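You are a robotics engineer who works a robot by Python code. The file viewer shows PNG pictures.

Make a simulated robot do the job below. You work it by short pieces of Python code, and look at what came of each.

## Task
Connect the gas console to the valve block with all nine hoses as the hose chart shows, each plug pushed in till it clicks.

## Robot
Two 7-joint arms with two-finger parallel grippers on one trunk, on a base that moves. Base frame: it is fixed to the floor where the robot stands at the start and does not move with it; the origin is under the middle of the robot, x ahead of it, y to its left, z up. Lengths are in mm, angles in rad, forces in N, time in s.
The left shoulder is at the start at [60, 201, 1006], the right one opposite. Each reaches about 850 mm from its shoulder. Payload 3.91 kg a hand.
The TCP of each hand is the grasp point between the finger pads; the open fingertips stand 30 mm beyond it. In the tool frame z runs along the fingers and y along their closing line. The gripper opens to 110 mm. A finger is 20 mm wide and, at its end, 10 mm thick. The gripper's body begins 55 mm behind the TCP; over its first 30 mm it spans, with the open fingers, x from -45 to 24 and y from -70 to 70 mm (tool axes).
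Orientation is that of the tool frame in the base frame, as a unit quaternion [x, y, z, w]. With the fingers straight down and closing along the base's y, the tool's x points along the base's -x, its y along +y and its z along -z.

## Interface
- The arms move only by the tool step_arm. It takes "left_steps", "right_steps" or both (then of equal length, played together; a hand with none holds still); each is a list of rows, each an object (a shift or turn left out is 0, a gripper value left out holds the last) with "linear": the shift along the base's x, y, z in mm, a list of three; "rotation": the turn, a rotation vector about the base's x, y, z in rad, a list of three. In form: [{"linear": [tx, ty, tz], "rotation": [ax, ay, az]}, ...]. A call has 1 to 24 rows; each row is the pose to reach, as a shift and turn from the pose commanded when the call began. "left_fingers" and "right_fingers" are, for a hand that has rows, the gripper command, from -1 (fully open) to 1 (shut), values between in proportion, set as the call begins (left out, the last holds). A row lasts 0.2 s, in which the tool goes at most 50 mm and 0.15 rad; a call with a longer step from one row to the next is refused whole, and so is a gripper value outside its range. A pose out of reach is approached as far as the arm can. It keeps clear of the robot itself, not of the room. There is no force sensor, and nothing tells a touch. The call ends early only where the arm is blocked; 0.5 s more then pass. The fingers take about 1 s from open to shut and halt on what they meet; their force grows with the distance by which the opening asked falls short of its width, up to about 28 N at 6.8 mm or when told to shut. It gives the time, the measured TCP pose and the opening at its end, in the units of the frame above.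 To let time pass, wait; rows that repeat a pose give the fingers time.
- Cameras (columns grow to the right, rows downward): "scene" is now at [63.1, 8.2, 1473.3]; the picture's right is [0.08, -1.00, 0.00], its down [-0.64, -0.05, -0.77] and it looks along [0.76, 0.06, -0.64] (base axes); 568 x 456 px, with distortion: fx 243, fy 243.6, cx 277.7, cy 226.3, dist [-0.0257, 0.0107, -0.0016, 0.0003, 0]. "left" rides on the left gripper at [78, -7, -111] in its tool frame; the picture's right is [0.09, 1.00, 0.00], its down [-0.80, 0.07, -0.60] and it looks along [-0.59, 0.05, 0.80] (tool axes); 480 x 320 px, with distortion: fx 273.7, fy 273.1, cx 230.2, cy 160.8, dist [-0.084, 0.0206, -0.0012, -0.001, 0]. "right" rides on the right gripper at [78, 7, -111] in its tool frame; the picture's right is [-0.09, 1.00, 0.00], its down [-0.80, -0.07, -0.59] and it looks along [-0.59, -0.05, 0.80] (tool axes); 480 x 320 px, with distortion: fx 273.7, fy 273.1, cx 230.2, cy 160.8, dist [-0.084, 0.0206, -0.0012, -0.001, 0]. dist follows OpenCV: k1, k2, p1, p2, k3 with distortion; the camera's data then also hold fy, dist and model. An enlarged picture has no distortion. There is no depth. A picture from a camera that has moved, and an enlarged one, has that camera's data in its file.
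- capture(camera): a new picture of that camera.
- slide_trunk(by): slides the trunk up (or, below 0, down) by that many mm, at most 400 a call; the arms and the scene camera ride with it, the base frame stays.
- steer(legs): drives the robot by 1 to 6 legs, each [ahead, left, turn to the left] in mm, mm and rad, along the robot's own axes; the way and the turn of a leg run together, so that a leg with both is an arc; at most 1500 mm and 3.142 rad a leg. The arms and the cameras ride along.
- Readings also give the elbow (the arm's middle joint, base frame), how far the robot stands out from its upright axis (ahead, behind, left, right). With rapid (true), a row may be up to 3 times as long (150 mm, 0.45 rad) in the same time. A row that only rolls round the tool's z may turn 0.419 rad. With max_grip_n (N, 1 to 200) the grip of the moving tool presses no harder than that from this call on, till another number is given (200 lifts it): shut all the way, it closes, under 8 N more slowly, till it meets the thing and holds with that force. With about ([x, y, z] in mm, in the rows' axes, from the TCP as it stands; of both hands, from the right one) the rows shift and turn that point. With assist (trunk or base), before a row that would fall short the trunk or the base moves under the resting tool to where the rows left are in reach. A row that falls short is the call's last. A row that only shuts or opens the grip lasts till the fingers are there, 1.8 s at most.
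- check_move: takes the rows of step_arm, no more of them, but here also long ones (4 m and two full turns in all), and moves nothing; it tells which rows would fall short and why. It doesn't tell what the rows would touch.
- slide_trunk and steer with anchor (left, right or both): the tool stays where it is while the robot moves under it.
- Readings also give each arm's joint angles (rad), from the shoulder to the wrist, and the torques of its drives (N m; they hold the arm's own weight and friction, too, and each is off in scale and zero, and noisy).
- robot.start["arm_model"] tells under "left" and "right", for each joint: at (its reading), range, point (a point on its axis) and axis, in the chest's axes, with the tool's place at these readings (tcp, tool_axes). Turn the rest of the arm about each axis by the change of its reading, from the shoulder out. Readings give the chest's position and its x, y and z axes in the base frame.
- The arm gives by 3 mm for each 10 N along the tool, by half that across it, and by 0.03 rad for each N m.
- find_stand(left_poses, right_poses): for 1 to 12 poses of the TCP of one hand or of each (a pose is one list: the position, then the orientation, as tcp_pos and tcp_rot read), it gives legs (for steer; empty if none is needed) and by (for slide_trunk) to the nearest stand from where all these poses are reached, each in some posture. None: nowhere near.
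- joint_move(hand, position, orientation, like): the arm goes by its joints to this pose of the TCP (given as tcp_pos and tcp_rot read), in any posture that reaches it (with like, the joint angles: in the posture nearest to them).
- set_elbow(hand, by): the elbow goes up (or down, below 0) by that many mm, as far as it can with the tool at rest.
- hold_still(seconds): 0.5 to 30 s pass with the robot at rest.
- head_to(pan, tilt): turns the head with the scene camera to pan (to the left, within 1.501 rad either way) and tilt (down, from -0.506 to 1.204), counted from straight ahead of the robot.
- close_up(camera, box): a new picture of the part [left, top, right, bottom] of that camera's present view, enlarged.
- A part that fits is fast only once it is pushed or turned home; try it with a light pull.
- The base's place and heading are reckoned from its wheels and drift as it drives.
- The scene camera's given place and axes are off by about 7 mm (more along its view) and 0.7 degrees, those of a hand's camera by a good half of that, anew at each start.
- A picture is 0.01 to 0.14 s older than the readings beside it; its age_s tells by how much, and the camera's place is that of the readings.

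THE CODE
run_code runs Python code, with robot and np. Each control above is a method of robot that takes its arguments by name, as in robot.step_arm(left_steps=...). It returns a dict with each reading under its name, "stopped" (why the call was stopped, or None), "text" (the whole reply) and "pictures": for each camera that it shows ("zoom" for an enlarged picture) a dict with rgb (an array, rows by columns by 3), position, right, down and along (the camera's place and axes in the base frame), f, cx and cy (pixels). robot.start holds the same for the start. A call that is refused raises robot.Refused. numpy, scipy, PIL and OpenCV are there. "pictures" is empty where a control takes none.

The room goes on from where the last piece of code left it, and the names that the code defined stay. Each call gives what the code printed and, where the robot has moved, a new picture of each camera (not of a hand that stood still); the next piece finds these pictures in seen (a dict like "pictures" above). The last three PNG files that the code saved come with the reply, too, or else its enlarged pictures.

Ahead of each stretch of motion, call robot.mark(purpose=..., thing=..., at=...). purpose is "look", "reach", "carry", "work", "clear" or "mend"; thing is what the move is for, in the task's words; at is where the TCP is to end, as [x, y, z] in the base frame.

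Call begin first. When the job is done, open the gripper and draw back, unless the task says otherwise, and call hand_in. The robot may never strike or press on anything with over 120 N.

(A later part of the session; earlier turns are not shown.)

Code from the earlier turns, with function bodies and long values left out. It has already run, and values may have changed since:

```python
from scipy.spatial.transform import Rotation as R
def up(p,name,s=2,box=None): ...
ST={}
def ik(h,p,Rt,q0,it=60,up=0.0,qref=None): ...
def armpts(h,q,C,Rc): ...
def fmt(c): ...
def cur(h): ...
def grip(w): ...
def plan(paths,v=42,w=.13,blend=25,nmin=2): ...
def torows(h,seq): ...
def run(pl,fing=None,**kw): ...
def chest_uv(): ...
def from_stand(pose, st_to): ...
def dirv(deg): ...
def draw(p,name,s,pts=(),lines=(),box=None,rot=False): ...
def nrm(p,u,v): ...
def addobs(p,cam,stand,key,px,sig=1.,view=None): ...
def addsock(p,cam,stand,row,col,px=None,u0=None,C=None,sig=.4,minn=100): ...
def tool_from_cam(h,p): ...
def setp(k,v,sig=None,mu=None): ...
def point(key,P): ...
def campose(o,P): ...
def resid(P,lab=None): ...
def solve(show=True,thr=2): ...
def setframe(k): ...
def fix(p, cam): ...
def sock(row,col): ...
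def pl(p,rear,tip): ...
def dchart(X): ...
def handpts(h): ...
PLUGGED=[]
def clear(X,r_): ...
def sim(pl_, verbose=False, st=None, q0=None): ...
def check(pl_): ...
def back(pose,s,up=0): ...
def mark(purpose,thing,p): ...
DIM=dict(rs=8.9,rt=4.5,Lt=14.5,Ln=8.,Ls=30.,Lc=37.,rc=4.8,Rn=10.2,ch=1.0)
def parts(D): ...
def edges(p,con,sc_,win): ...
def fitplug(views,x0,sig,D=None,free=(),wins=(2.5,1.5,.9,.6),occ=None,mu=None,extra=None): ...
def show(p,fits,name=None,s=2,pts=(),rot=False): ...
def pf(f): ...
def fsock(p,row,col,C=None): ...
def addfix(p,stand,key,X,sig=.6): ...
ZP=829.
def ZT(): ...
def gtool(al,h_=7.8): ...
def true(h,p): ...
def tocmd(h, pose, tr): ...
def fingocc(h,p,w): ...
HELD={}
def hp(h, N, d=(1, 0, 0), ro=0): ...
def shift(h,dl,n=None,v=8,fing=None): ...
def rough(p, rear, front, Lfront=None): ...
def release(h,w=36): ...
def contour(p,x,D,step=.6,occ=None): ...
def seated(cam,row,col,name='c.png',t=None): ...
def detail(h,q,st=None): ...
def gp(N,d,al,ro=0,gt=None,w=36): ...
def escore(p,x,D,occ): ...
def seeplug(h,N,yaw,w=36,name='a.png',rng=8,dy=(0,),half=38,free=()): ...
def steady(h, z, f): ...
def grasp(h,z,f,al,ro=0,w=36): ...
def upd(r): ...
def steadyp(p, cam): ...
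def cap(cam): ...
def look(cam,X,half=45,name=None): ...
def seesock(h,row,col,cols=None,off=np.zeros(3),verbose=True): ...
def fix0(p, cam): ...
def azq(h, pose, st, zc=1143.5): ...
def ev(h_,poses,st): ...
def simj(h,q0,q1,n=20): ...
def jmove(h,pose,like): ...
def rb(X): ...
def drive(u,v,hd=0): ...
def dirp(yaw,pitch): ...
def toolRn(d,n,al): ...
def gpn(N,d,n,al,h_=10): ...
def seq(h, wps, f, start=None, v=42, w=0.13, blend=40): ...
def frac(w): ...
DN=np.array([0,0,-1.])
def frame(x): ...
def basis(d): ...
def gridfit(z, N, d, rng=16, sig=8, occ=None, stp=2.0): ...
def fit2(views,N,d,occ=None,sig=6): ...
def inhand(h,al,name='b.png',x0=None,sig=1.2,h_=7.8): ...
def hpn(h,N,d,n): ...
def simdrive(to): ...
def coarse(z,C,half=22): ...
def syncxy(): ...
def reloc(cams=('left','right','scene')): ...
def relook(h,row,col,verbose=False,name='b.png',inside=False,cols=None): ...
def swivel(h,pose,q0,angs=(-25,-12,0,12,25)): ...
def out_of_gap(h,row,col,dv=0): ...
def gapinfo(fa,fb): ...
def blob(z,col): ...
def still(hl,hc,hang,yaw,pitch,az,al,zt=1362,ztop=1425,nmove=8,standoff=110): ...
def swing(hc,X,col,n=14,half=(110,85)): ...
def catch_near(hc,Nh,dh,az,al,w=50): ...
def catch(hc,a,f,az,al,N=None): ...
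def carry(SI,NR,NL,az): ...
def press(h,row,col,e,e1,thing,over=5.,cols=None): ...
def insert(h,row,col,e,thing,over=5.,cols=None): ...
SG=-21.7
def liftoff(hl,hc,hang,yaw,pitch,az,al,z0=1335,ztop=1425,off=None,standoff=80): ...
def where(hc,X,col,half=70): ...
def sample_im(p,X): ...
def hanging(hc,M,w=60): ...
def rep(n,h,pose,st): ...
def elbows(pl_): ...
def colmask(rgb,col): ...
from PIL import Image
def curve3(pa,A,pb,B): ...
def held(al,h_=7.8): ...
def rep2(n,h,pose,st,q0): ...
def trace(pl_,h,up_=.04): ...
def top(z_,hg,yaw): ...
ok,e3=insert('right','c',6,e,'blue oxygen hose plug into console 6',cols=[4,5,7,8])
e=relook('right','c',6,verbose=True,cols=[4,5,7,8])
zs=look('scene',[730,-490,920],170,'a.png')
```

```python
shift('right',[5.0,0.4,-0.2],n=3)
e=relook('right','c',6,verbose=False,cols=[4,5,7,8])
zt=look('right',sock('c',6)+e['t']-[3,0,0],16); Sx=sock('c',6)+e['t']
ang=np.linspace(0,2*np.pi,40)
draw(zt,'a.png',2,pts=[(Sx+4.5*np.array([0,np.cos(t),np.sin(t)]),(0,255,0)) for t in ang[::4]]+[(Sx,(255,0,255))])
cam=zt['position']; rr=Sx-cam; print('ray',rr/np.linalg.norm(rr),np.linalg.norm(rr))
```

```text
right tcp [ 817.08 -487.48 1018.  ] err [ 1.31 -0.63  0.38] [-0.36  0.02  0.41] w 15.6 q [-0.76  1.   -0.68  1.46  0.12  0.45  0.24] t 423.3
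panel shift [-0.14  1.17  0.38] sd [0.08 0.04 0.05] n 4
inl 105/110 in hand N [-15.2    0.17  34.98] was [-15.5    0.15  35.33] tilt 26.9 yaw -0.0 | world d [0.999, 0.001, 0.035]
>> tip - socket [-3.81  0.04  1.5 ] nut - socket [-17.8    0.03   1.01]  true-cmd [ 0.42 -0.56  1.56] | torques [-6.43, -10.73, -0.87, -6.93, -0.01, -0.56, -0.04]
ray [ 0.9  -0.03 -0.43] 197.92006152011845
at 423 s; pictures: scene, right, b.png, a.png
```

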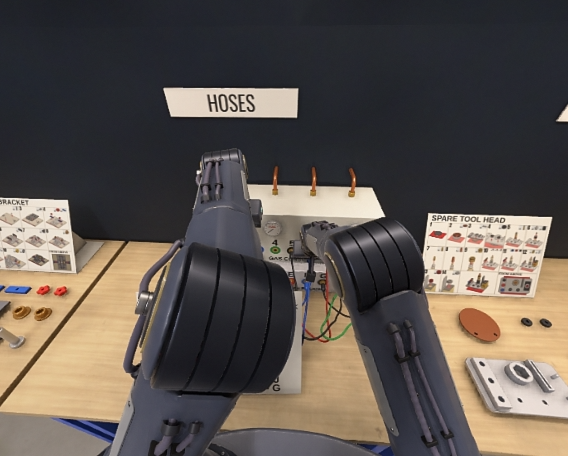

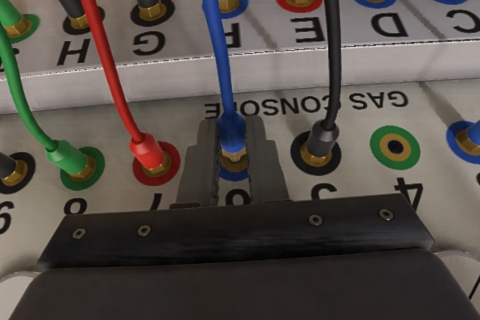

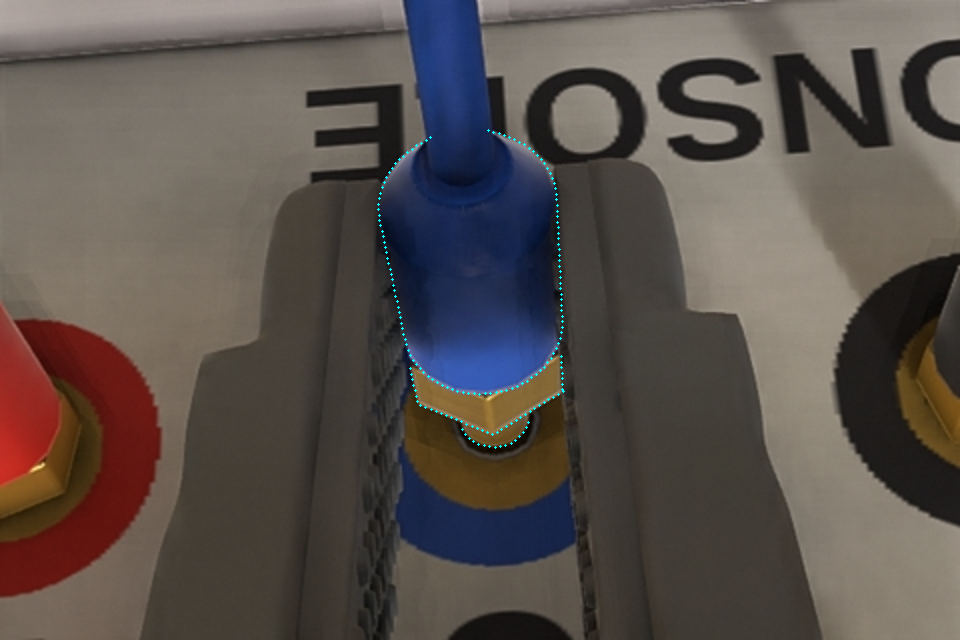

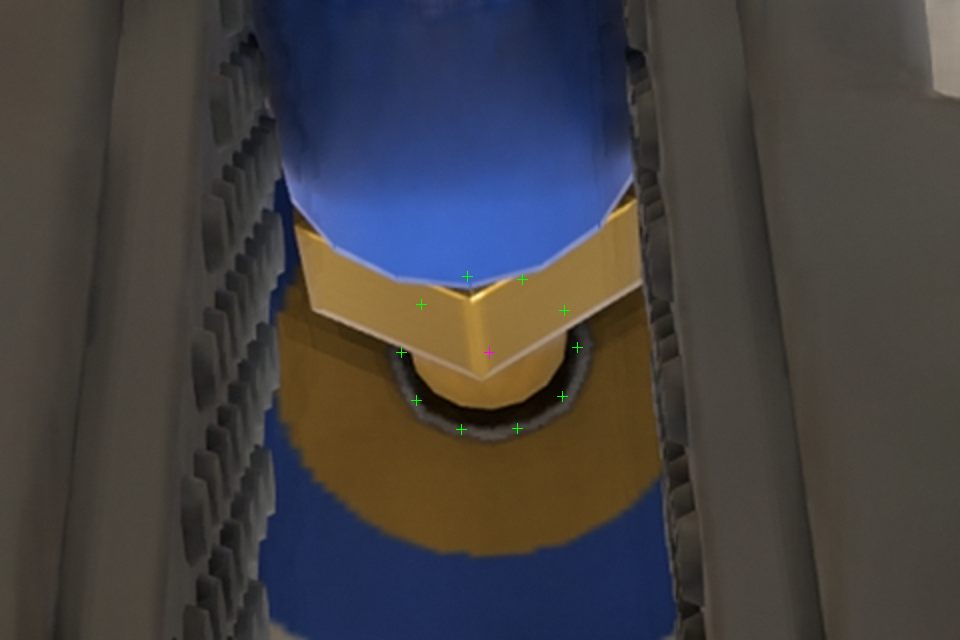

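```python
e2=dict(e); e2['tip']=np.array([-0.8,0,-0.1]); e2['d']=np.array([1.,0,0]); e2['lag']=e['lag']+[-.8,0,0]
ok,e3=insert('right','c',6,e2,'blue oxygen hose plug into console 6',cols=[4,5,7,8]); print(ok,PLUGGED)
```

```text
right tcp [ 820.73 -488.57 1017.5 ] err [-0.85 -1.72 -0.22] [-0.33  0.01  0.3 ] w 15.6 q [-0.75  1.01 -0.67  1.43  0.13  0.46  0.24] t 424.5
panel shift [-0.33  0.04  0.05] sd [0.08 0.04 0.05] n 4
inl 88/97 in hand N [-15.73   0.15  34.96] was [-15.2    0.17  34.98] tilt 25.0 yaw 0.2 | world d [0.998, 0.003, 0.066]
>> tip - socket [0.71 0.19 1.4 ] nut - socket [-13.26   0.15   0.47] gap if on axis -12.33 (ray 1.0) true-cmd [-1.22 -0.4   0.74] | torques [-6.41, -11.23, -1.28, -8.25, -0.08, -1.46, -0.09]
NOT ENTERED [-0.84  0.16 -0.82]
False [('b', 7), ('c', 9), ('b', 9), ('c', 8), ('c', 7), ('b', 5), ('b', 3), ('c', 1), ('b', 6), ('c', 3), ('b', 8), ('c', 5), ('b', 4)]
at 424 s; pictures: scene, right, b.png
```

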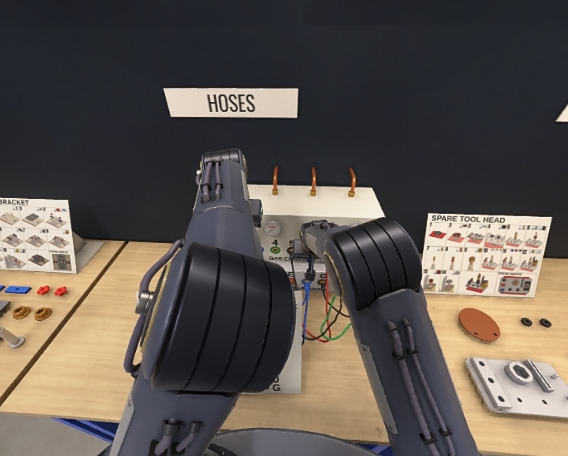

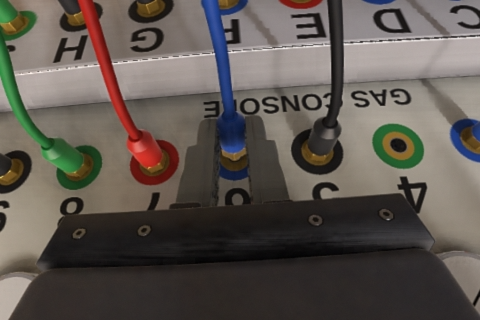

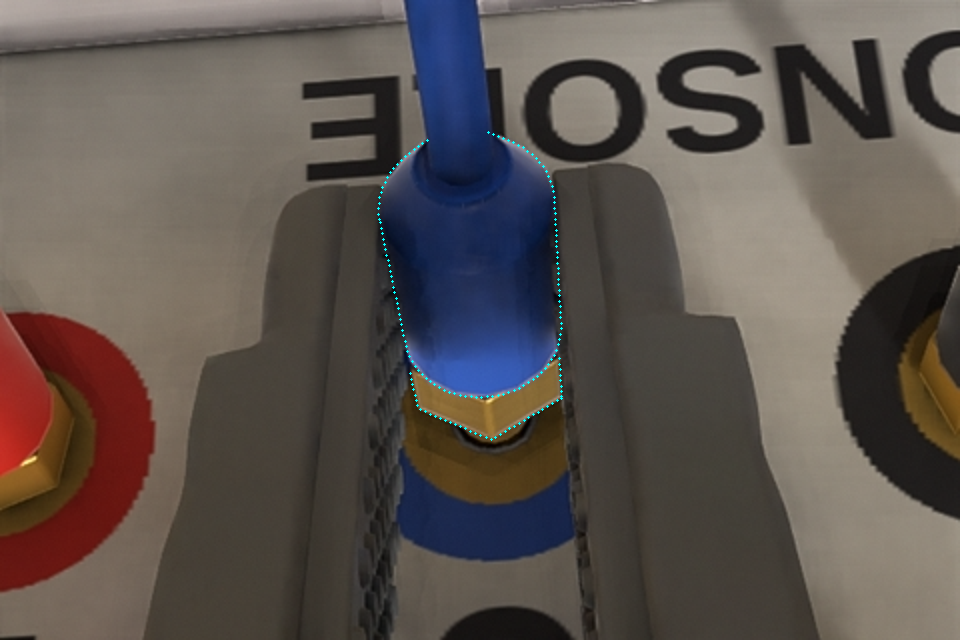

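```python
mark('work','blue oxygen hose plug into console 6',cur('right')[0]+[11,0,1])
shift('right',[5,0.1,1.1],n=3)
e1=relook('right','c',6,inside=True,cols=[4,5,7,8]); print(e1['lag']-e2['lag'])
```

```text
right tcp [ 824.79 -486.73 1017.3 ] err [-1.79  0.02 -1.52] [-0.42  0.62  0.14] w 15.6 q [-0.74  1.01 -0.67  1.41  0.13  0.48  0.24] t 425.4
panel shift [0.05 0.61 0.39] sd [0.07 0.04 0.05] n 4
inl 90/97 in hand N [-15.84   0.15  35.13] was [-15.73   0.15  34.96] tilt 25.0 yaw 0.2 | world d [0.998, 0.003, 0.056]
>> tip - socket [4.23 0.2  1.42] nut - socket [-9.75  0.16  0.63] gap if on axis -8.54 (ray 1.4) true-cmd [-2.66 -0.43  0.21] | torques [-6.65, -12.08, -1.63, -10.58, -0.14, -2.71, -0.09]
[-2.28  0.13 -1.36]
at 425 s; pictures: scene, right, b.png
```

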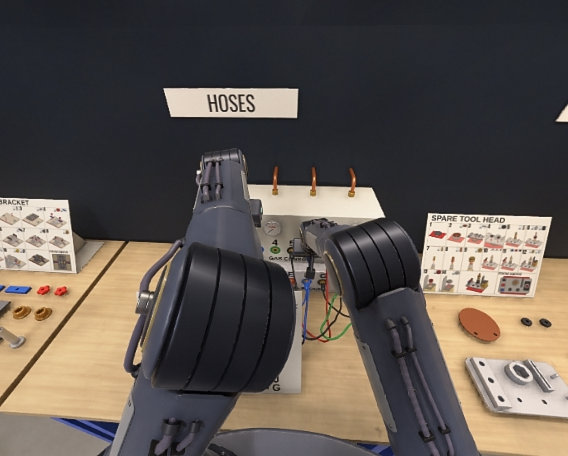

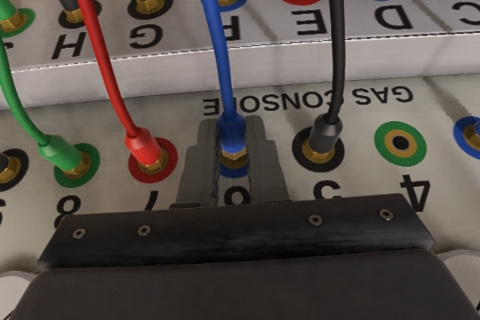

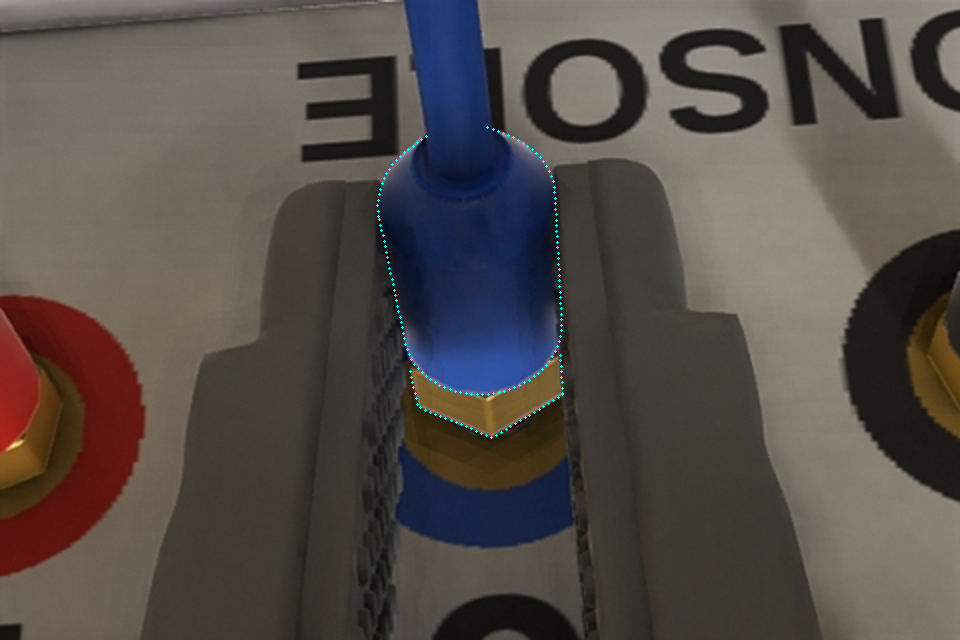

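```python
zs2=look('scene',[730,-490,920],170); zs4=look('scene',[640,-470,850],90,'b.png')
W=Image.new('RGB',(1136,453)); W.paste(Image.fromarray(zs['rgb']),(0,0)); W.paste(Image.fromarray(zs2['rgb']),(568,0)); W.save('a.png')
look('left',[760,-420,900],220,'c.png')
```

```text
at 425 s; pictures: b.png, a.png, c.png
```

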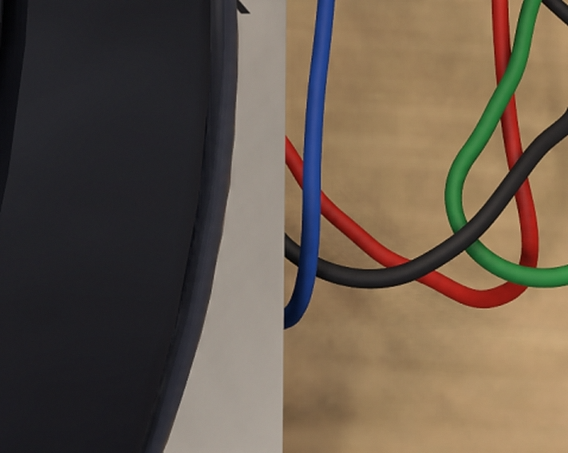

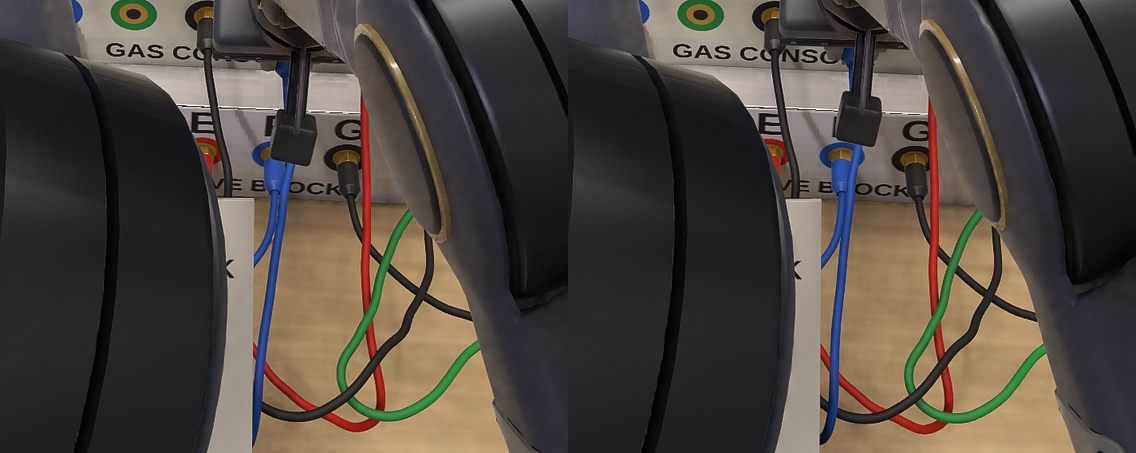

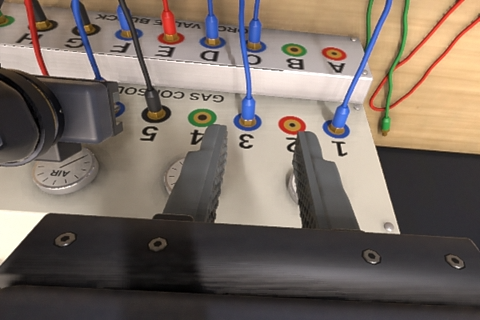

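```python
zg=look('left',[845,-490,1080],60); pR,RR=cur('right')
pts=[(pR+RR@np.array(x,float),(0,255,0)) for x in([-45,18,-62],[-45,18,-100],[-45,18,-55],[-24,64,-55],[-24,64,-105])]
draw(zg,'a.png',2,pts=pts); print([p_[0].round() for p_ in pts])
```

```text
[array([ 836., -469., 1095.]), array([ 818., -469., 1128.]), array([ 839., -469., 1089.]), array([ 821., -423., 1079.]), array([ 797., -423., 1122.])]
at 425 s; pictures: a.png
```

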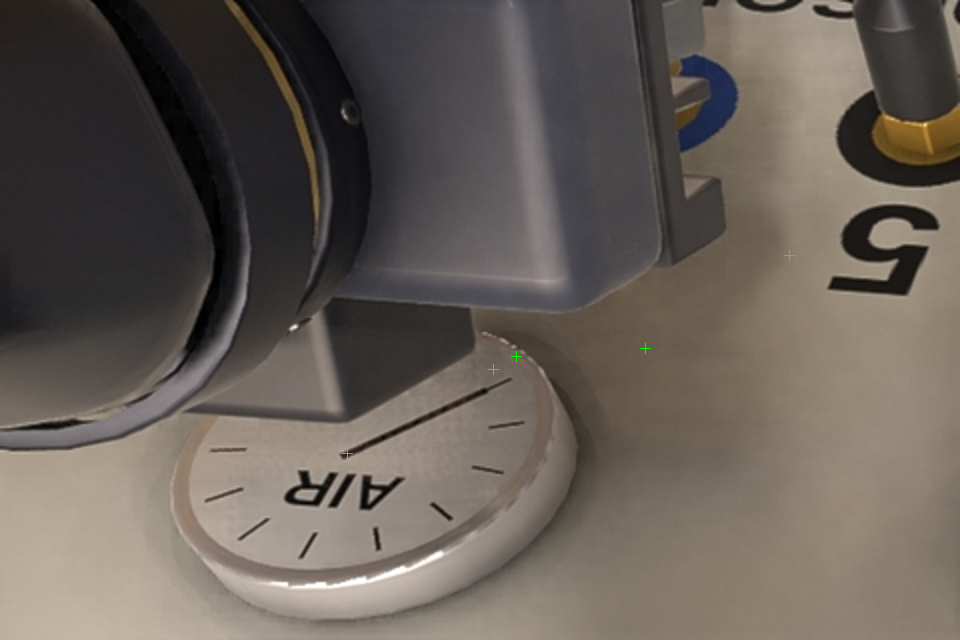

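```python
p,Rm=cur('right'); mouth=p+Rm@(HELD['right'][0]+9*HELD['right'][1]); rows=[]
for t in(.35,.7,1):
    Rc_=R.from_rotvec([0,np.radians(2.3)*t,0]).as_matrix(); rows.append((mouth+Rc_@(p-mouth)+np.array([3.0*t*t,0,-1.0*t]),Rc_@Rm))
print(rows[-1][0]-p); run({'right':rows})
e1=relook('right','c',6,inside=True,cols=[4,5,7,8]); print(e1['lag']-e2['lag'])
```

```text
[3.94 0.   0.58]
right tcp [ 827.51 -486.53 1019.5 ] err [-3.    0.22  0.1 ] [-0.37  0.37 -0.05] w 15.6 q [-0.73  1.03 -0.69  1.36  0.17  0.56  0.21] t 426.3
panel shift [-0.13 -0.5   0.39] sd [0.07 0.04 0.06] n 4
inl 91/100 in hand N [-16.24   0.12  35.6 ] was [-15.84   0.15  35.13] tilt 25.1 yaw 0.2 | world d [1.0, -0.002, 0.019]
>> tip - socket [6.44 0.18 0.95] nut - socket [-7.55  0.21  0.69] gap if on axis -6.34 (ray 1.4) true-cmd [-4.09 -0.2   1.03] | torques [-6.32, -11.83, -1.75, -10.96, -0.03, -3.07, -0.05]
[-3.71  0.36 -0.54]
at 426 s; pictures: scene, b.png
```

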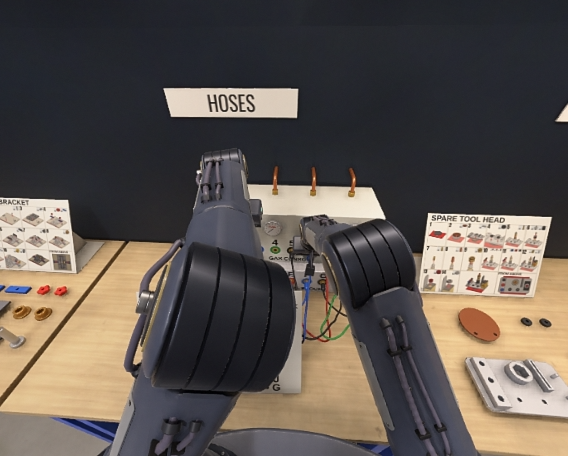

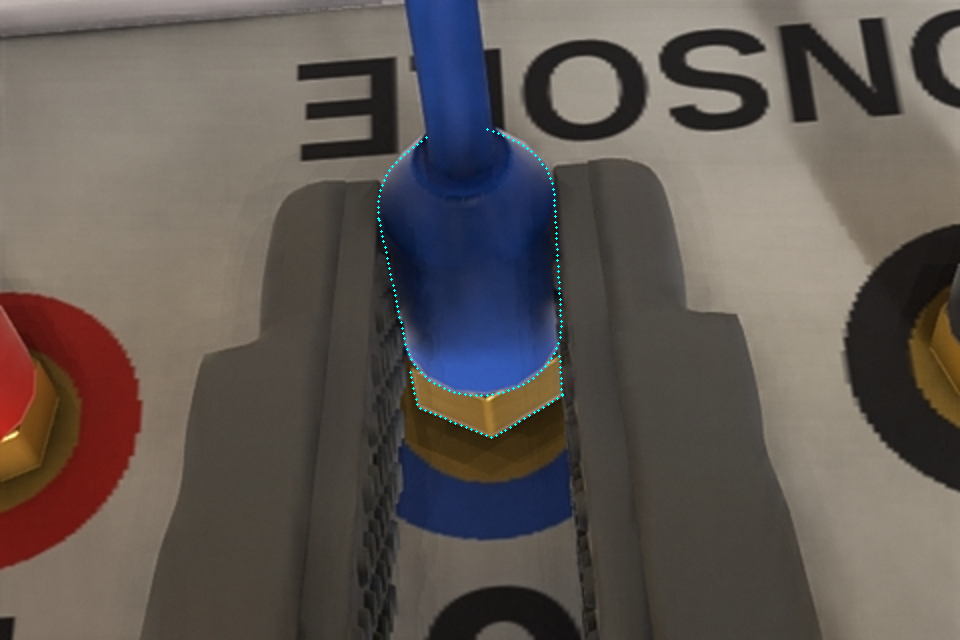

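```python
ok,e3=press('right','c',6,e2,e1,'blue oxygen hose plug into console 6',over=-0.5,cols=[4,5,7,8]); print(ok,PLUGGED)
zg=look('left',[845,-490,1080],60,'a.png')
```

```text
right tcp [ 833.62 -486.38 1020.5 ] err [-5.4   0.37  1.1 ] [-0.35  1.3   0.05] w 15.6 q [-0.71  1.04 -0.68  1.32  0.17  0.59  0.2 ] t 427.6
panel shift [ 0.84 -0.04  0.23] sd [0.07 0.04 0.05] n 4
inl 100/104 in hand N [-16.65   0.08  35.99] was [-16.24   0.12  35.6 ] tilt 24.4 yaw -0.1 | world d [1.0, -0.006, 0.015]
>> tip - socket [11.85  0.03  0.83] nut - socket [-2.15  0.11  0.61] gap if on axis -1.11 (ray 1.2) true-cmd [-7.36 -0.32  1.56] | torques [-4.59, -12.52, -2.78, -13.15, -0.33, -5.0, -0.08]
right tcp [ 833.87 -486.25 1020.8 ] err [-7.64  0.49  1.4 ] [-0.48  1.71 -0.14] w 15.6 q [-0.71  1.05 -0.68  1.3   0.17  0.61  0.2 ] t 428.2
panel shift [-0.34 -0.48 -1.18] sd [0.07 0.04 0.05] n 4
inl 102/106 in hand N [-16.88   0.01  36.29] was [-16.65   0.08  35.99] tilt 24.2 yaw -0.2 | world d [1.0, -0.009, 0.012]
>> tip - socket [12.27 -0.07  0.66] nut - socket [-1.72  0.05  0.5 ] gap if on axis -0.90 (ray 1.0) true-cmd [-9.57 -0.23  1.86] | torques [-5.8, -12.81, -3.12, -15.99, -0.41, -6.31, -0.05]
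right tcp [ 833.18 -486.43 1020.4 ] err [4.15 0.32 1.  ] [-0.33 -0.   -0.02] w 15.6 q [-0.73  1.03 -0.68  1.35  0.17  0.55  0.21] t 429.0
panel shift [-1.01 -0.43  0.66] sd [0.07 0.04 0.05] n 4
inl 98/104 in hand N [-16.69   0.01  36.63] was [-16.88   0.01  36.29] tilt 25.3 yaw -0.4 | world d [1.0, -0.011, 0.023]
>> tip - socket [12.21 -0.08  0.89] nut - socket [-1.78  0.07  0.57] gap if on axis -0.78 (ray 1.1) true-cmd [ 2.12 -0.28  1.39] | torques [-9.28, -11.61, -1.01, -6.38, 0.04, -0.56, 0.01]
HOLDS push lag [-9.19  0.33  0.3 ] pull lag [ 2.5   0.27 -0.18]
True [('b', 7), ('c', 9), ('b', 9), ('c', 8), ('c', 7), ('b', 5), ('b', 3), ('c', 1), ('b', 6), ('c', 3), ('b', 8), ('c', 5), ('b', 4), ('c', 6)]
at 429 s; pictures: scene, right, b.png, a.png
```

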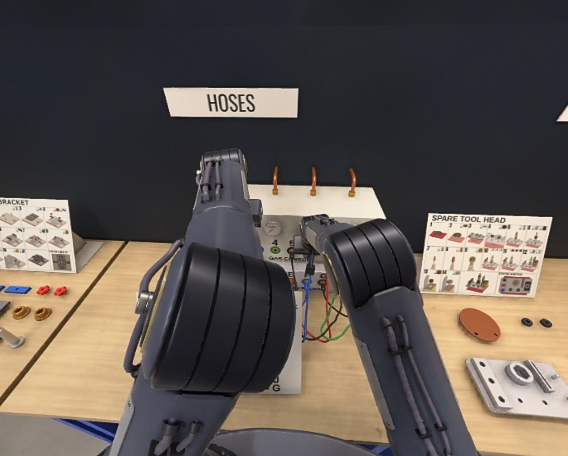

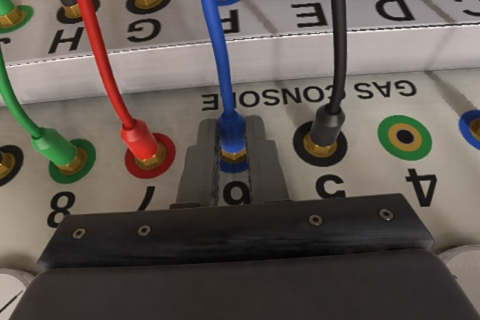

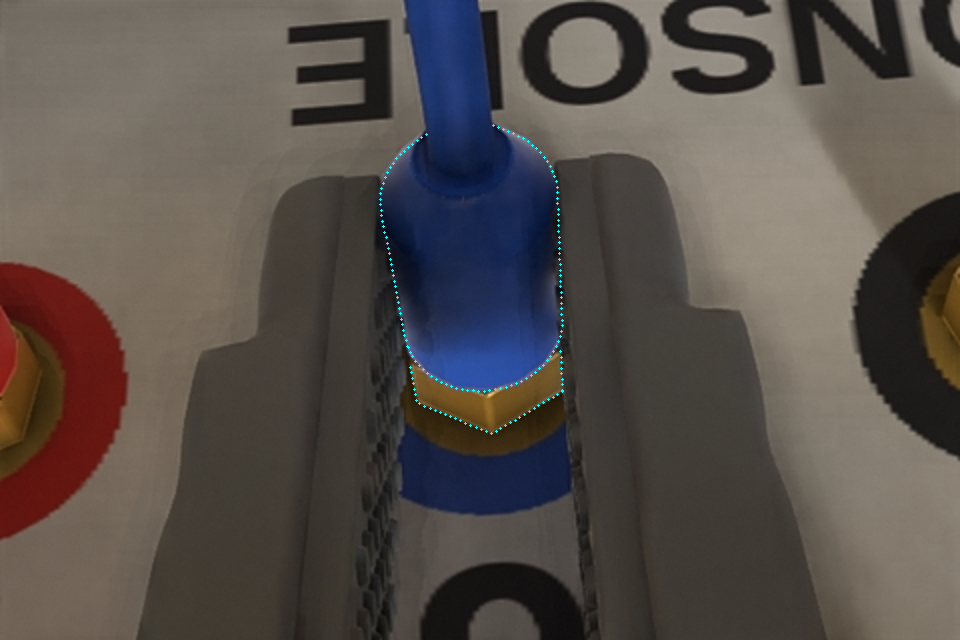

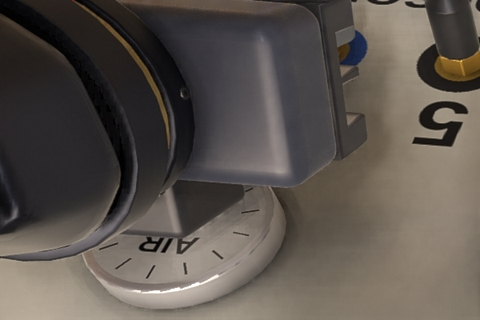

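```python
mark('work','light pull: blue oxygen hose plug in console 6',cur('right')[0]+[-2,0,0])
shift('right',[-2.2,0,0],n=2)
e3=relook('right','c',6,inside=True,cols=[4,5,7,8]); print(e3['lag']-e2['lag'])
```

```text
right tcp [ 830.74 -487.9  1019.7 ] err [ 3.91 -1.15  0.3 ] [-0.3  -0.49  0.  ] w 15.6 q [-0.73  1.03 -0.68  1.37  0.16  0.53  0.21] t 429.6
panel shift [-1.28 -0.75  1.49] sd [0.07 0.04 0.05] n 4
inl 98/104 in hand N [-16.57   0.07  36.58] was [-16.69   0.01  36.63] tilt 25.5 yaw -0.1 | world d [1.0, -0.006, 0.029]
>> tip - socket [11.98 -0.03  1.04] nut - socket [-2.02  0.05  0.64] gap if on axis -0.87 (ray 1.3) true-cmd [ 3.94 -0.46  1.13] | torques [-8.73, -11.2, -0.34, -3.13, 0.14, 1.42, -0.05]
[ 4.32  0.1  -0.44]
at 430 s; pictures: scene, b.png
```

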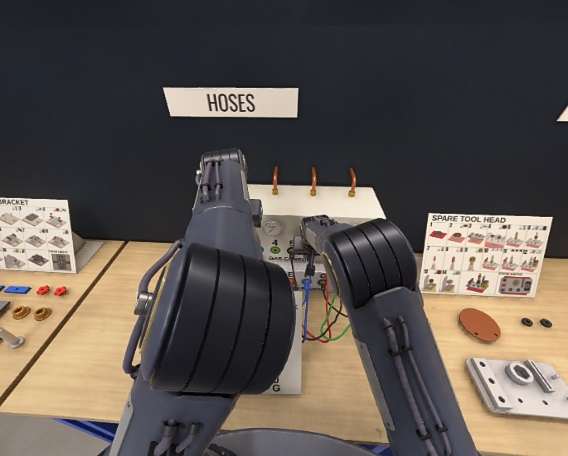

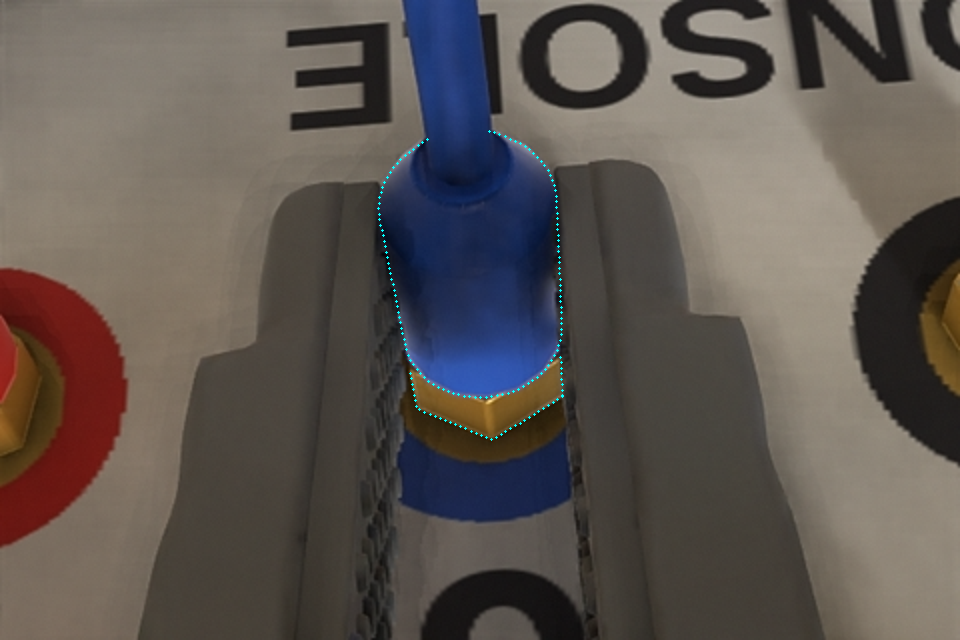

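```python
DIM['rt']=5.0
zl=look('left',[930,-60,829],150,'a.png')
G1=np.array([998,-35,829.])
for st in [(218,10,27),(220,60,5),(215,120,-5),(230,-20,15)]:
    print(st,'leg',round(np.hypot(412-st[0],282-st[1])-287))
    for al_,ro in((31,0),(31,-10),(31,10)):
        rep('al %d ro %d'%(al_,ro),'right',gp(G1,dirv(20),al_,ro),st)
```

```text
(218, 10, 27) leg 47
   al 31 ro 0 14 [ 0.32  1.06 -0.15  1.29 -0.21  0.15 -0.13] ext 520 chart=86 con=14 table=66 wall=61 plugs=54
   al 31 ro -10 -19 [ 0.29  1.08 -0.32  1.24  0.9   0.34 -1.07] ext 529 chart=85 con=-19 table=57 wall=56 plugs=24
   al 31 ro 10 34 [ 0.12  1.1  -0.39  1.32 -0.57  0.11  0.35] ext 514 chart=92 con=34 table=57 wall=66 plugs=84
(220, 60, 5) leg 7
   al 31 ro 0 14 [ 0.06  1.33 -0.    0.91 -0.36  0.39 -0.12] ext 584 chart=65 con=14 table=66 wall=61 plugs=54
   al 31 ro -10 -19 [-0.02  1.36 -0.35  0.84  0.62  0.54 -0.74] ext 593 chart=64 con=-19 table=57 wall=56 plugs=24
   al 31 ro 10 34 [-0.22  1.39 -0.53  0.96  0.26  0.31 -0.39] ext 576 chart=67 con=34 table=57 wall=66 plugs=84
(215, 120, -5) leg -32
   al 31 ro 0 14 [-0.13  1.51 -0.39  0.6   0.38  0.58 -0.59] ext 621 chart=23 con=14 table=66 wall=61 plugs=54
   al 31 ro -10 -19 [ 0.07  1.54  0.17  0.46 -0.14  0.73 -0.47] ext 633 chart=-5 con=-19 table=57 wall=56 plugs=24
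   al 31 ro 10 32 [-0.14  1.47 -0.19  0.7  -0.26  0.45 -0.21] ext 610 chart=32 con=34 table=57 wall=66 plugs=84
(230, -20, 15) leg 66
   al 31 ro 0 14 [ 0.01  1.23 -0.2   1.11 -0.23  0.25 -0.01] ext 552 chart=80 con=14 table=66 wall=61 plugs=54
   al 31 ro -10 -19 [-0.    1.25 -0.36  1.08  0.72  0.37 -0.77] ext 558 chart=79 con=-19 table=57 wall=56 plugs=24
   al 31 ro 10 34 [-0.12  1.27 -0.34  1.13 -0.57  0.25  0.4 ] ext 549 chart=85 con=34 table=57 wall=66 plugs=84
at 430 s; pictures: a.png
```

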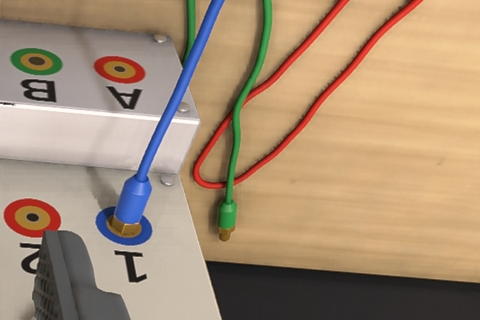

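```python
N1,y1=rough(zl,(229,201),(224,238)); print(N1,y1)
zz=look('left',N1-10*dirv(y1),38); fg=gridfit(zz,N1,dirv(y1),rng=8); fg['im'].save('a.png'); print(fg['N'],fg['d'],fg['inl'],fg['n'])
o=zz['position']; G1=o+(fg['N']-o)*(ZP-o[2])/(fg['N'][2]-o[2]); yG=np.degrees(np.arctan2(fg['d'][1],fg['d'][0])); print(G1,yG)
SP4=(215,0,24)
for dy in(0,-6,-10): rep('dy %d'%dy,'right',gp(G1,dirv(yG+dy),31),SP4)
tL=from_stand(gpn([600,400,1150],DN,dirv(-52),26),SP4)
tR=from_stand(gp([800,30,1200],dirv(yG-6),31),SP4); print(tL[0],tR[0])
pl_=plan({'right':[back(cur('right'),70),back(cur('right'),150,20),tR],'left':[tL]},v=45,w=.14,blend=45)
Q=sim(pl_); print(Q); check(pl_)
```

```text
[1001.58  -33.25  829.  ] 17.851420357055588
[996.3  -36.76 833.61] [ 0.94  0.34 -0.04] 194 215
[1000.19  -34.02  829.  ] 20.198834793040007
   dy 0 14 [ 0.1   1.16 -0.42  1.2   0.64  0.23 -0.77] ext 536 chart=89 con=14 table=66 wall=58 plugs=55
   dy -6 25 [ 0.04  1.18 -0.49  1.21  0.61  0.21 -0.58] ext 534 chart=89 con=25 table=66 wall=63 plugs=68
   dy -10 32 [-0.01  1.2  -0.55  1.22  0.59  0.2  -0.44] ext 534 chart=89 con=32 table=66 wall=65 plugs=77
[ 714.27 -209.12 1181.34] [ 712.38 -643.56 1223.07]
17 rows: l.chart=104@16 l.con=105@14 l.table=267@0 l.wall=259@9 l.plugs=196@16 l.ik=-0@11 l.lim=32@13 r.chart=64@1 r.con=18@0 r.table=247@0 r.wall=207@0 r.plugs=78@0 r.ik=-0@1 r.lim=98@16 b.arms=74@0
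{'left': array([-0.26,  0.61, -0.96,  1.5 ,  1.2 ,  1.67,  0.95]), 'right': array([-1.12,  0.34, -1.06,  1.68, -0.25,  0.81,  0.38])}
every row is in reach
at 430 s; pictures: scene, a.png
```

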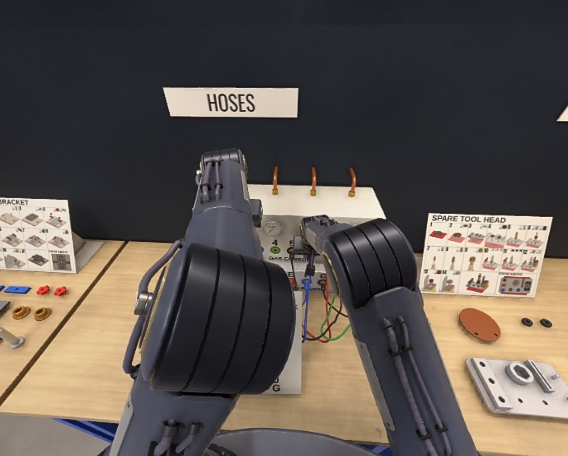

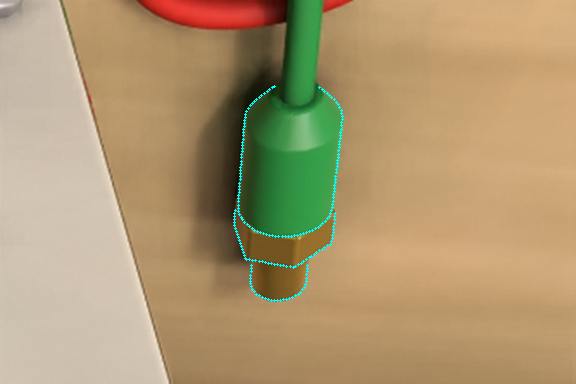

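```python
mark('clear','blue oxygen hose plug in console 6',tR[0]); release('right',36); run(pl_,fing={'left':grip(60),'right':grip(32)})
if simdrive(SP4)>25:
    mark('reach','green water hose plug',gp([800,30,1200],dirv(yG-6),31)[0]); drive(*SP4); syncxy()
    zs=look('scene',[850,-40,829],200,'a.png'); print(detail('right',np.array(ST['right_joint angles'])))
```

```text
right tcp [ 826.82 -487.88 1018.5 ] err [-0.01 -1.13 -0.9 ] [-0.34 -0.11 -0.03] w 36.4 q [-0.73  1.02 -0.68  1.38  0.16  0.53  0.21] t 430.6
right tcp [ 715.08 -643.14 1223.9 ] err [2.71 0.42 0.83] [-0.21  0.34  0.21] w 32.3 q [-1.17  0.38 -1.15  1.67 -0.17  0.8   0.3 ] t 434.4
left tcp [ 715.13 -210.13 1181.  ] err [ 0.86 -1.   -0.34] [ 0.21 -0.16  0.16] w 59.5 q [-0.34  0.67 -1.1   1.51  1.28  1.74  0.92] t 434.4
l.chart=103 l.con=105 l.table=268 l.wall=275 l.plugs=162 r.chart=169 r.con=50 r.table=268 r.wall=211 r.plugs=163 legL=57 legR=93
left carried cmd - measured [ 1.57 -2.56 -0.66] [-0.12  0.01  0.15]
right carried cmd - measured [ 1.13 -0.89  0.47] [0.44 0.09 0.1 ]
drive None [212.9    3.13  24.52] 437.4
cam=176 upper5=190 brkt=202 body=212 | elbow [ 393. -135. 1476.]
at 437 s; pictures: scene, right, left, a.png
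```

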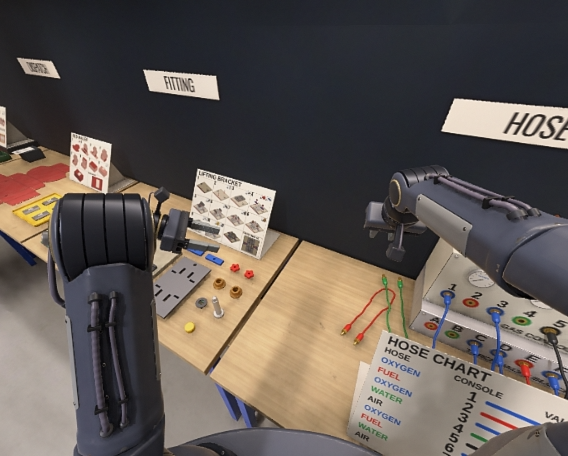

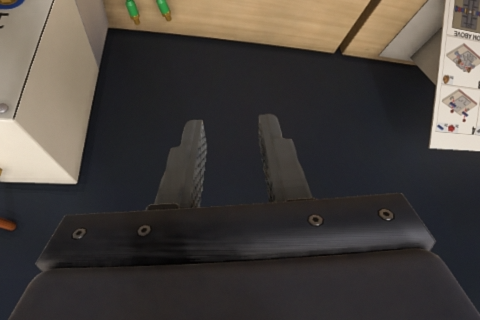

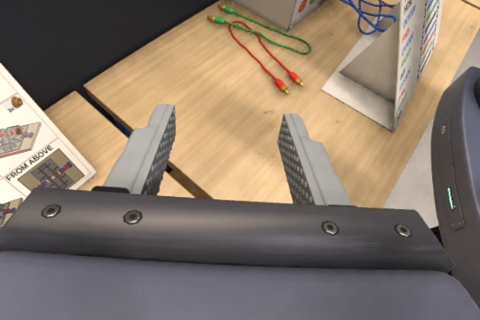

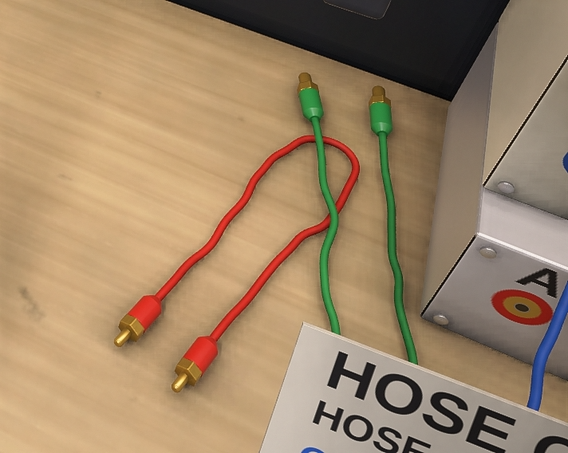

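```python
reloc(('scene',))
z1,f1=seeplug('scene',G1,20,name='b.png',rng=12); yw=np.degrees(f1['x'][3]); DY=-7; al=31
g=gp(f1['N'],dirv(yw+DY),al,w=32)
pl_=plan({'right':[(back(g,150,20)[0]+[0,18,0],g[1]),back(g,38)]},v=42,blend=40); Q=sim(pl_); print(Q['right'],detail('right',Q['right']))
C,Rc=chest_uv()
for up_ in(0,.04):
    q=np.array(ST['right_joint angles'])
    for pp,Rm in pl_['right']+[back(g,20),g]: q,e_=ik('right',Rc.T@(pp-C),Rc.T@Rm,q,it=16,up=up_)
    print(q,fmt(clear(*armpts('right',q,C,Rc))))
print(robot.check_move(right_steps=torows('right',pl_['right']+[back(g,20),g]))['text'])
```

```text
[('s', 'c', 2), ('s', 'c', 4), ('s', 'b', 1), ('s', 'b', 2)]
shift [0.82 4.91] turn 0.02 {'scene': [0.0, -0.0, 0.1]} cost 0.0
stand [212.21  -1.6   24.5 ]
N [999.12 -34.37 828.99] yaw/pitch/roll [19.69 -1.43 -1.45] inl 211/226 sd [0.22 0.06 0.2 ] [0.25 0.42]
11 rows: r.chart=98@3 r.con=23@10 r.table=99@10 r.wall=84@10 r.plugs=64@8 r.ik=-0@3 r.lim=93@2 b.arms=293@10
[ 0.04  1.05 -0.42  1.33  0.19  0.18 -0.21] upper2=112 upper1=116 fore5=121 fore6=122 | elbow [ 643. -103. 1296.]
[ 0.08  1.16 -0.4   1.2   0.21  0.19 -0.22] chart=88 con=27 table=66 wall=65 plugs=72
[ 0.09  1.16 -0.4   1.2   0.2   0.19 -0.21] chart=88 con=27 table=66 wall=65 plugs=72
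every row is in reach
at 437 s; pictures: scene, b.png
```

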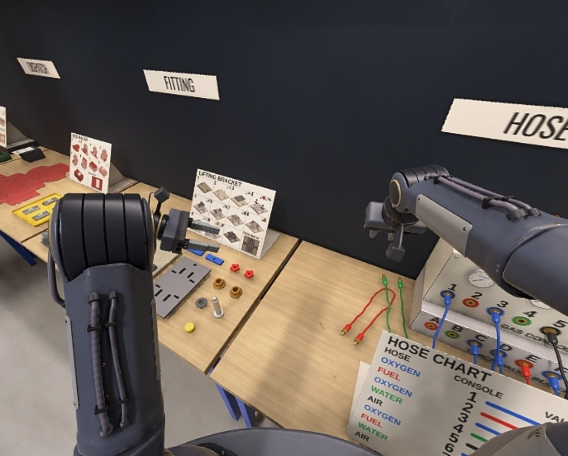

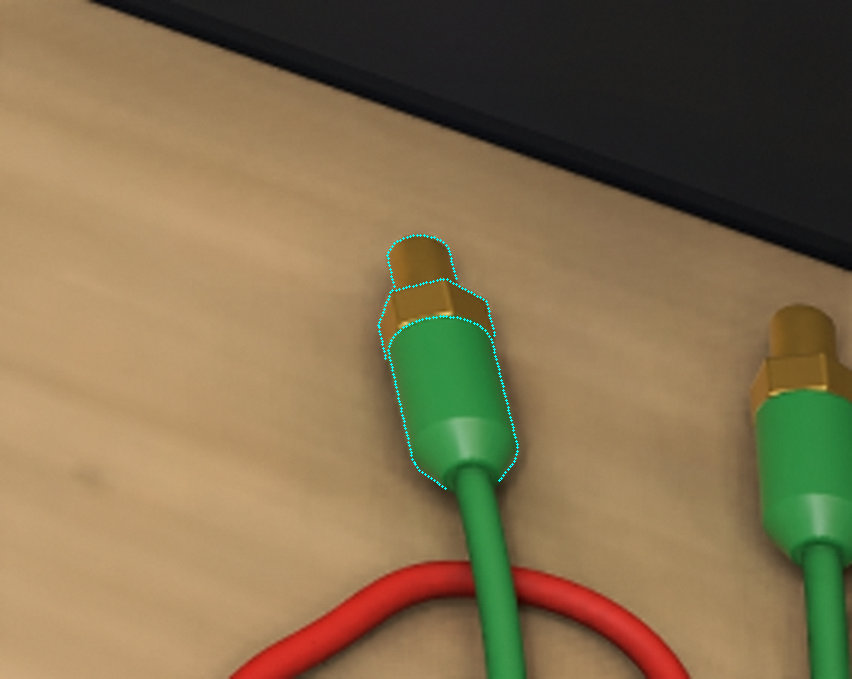

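```python
mark('reach','green water hose plug',g[0]); run(pl_)
zr,fr=seeplug('right',f1['N'],yw,w=32,rng=6); q=np.array(ST['right_joint angles']); print(fmt(clear(*armpts('right',q,*chest_uv()))))
```

```text
right tcp [945.44 -47.82 885.8 ] err [-2.17 -1.85  1.17] [-0.56  0.09  0.15] w 32.3 q [ 0.04  1.04 -0.41  1.35  0.15  0.17 -0.18] t 440.3
N [999.14 -34.54 829.03] yaw/pitch/roll [19.49 -1.71 -2.46] inl 168/184 sd [0.36 0.11 0.19] [0.25 0.38]
chart=112 con=22 table=99 wall=85 plugs=68
at 440 s; pictures: scene, right, a.png
```

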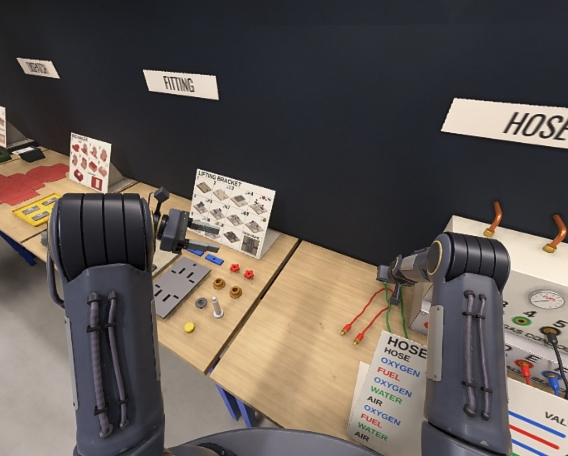

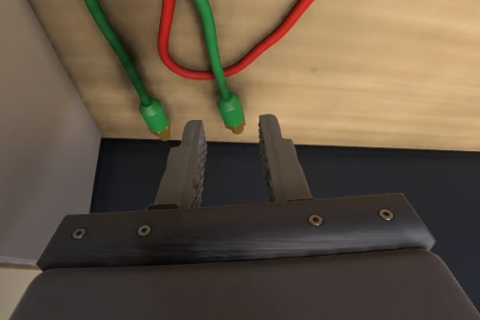

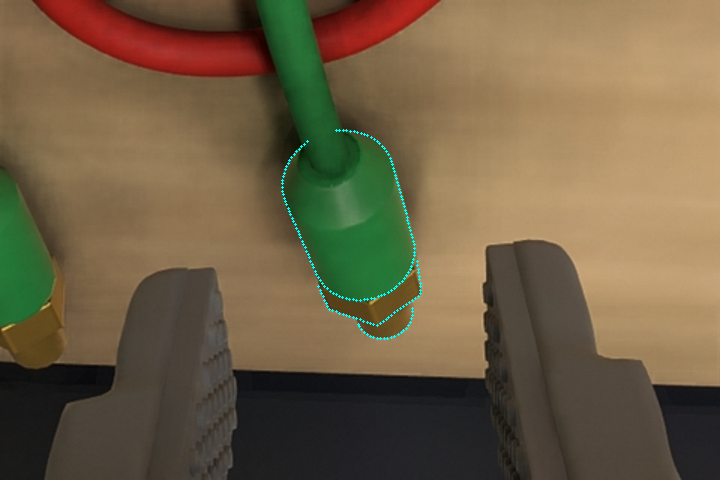

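```python
y0=np.degrees(fr['x'][3]); f_=dict(fr); f_['x']=fr['x'].copy(); f_['x'][3]=np.radians(y0-6); f_['N']=fr['N']+SG*dirv(y0)-SG*dirv(y0-6)
grasp('right',zr,f_,al,w=32); zi,fi=inhand('right',al)
look('left',[800,-70,829],170,'a.png')
```

```text
4 rows: r.chart=87@3 r.con=23@0 r.table=65@3 r.wall=63@3 r.plugs=67@1 r.ik=-0@3 r.lim=91@3 b.arms=293@3
right tcp [969.27 -42.65 851.5 ] err [0.57 0.04 0.17] [-0.41  0.07  0.  ] w 32.3 q [ 0.1   1.15 -0.37  1.2   0.15  0.19 -0.2 ] t 441.6
right tcp [967.45 -43.59 851.7 ] err [-1.25 -0.9   0.37] [-0.44  0.15  0.15] w 15.8 q [ 0.11  1.14 -0.37  1.21  0.15  0.19 -0.2 ] t 442.3
inl 103/108 in hand N [-15.79  -0.11  36.48] was [-16.6    0.    36.88] tilt 32.4 yaw -0.4 | world d [0.974, 0.224, -0.025]
at 442 s; pictures: scene, right, b.png, a.png
```

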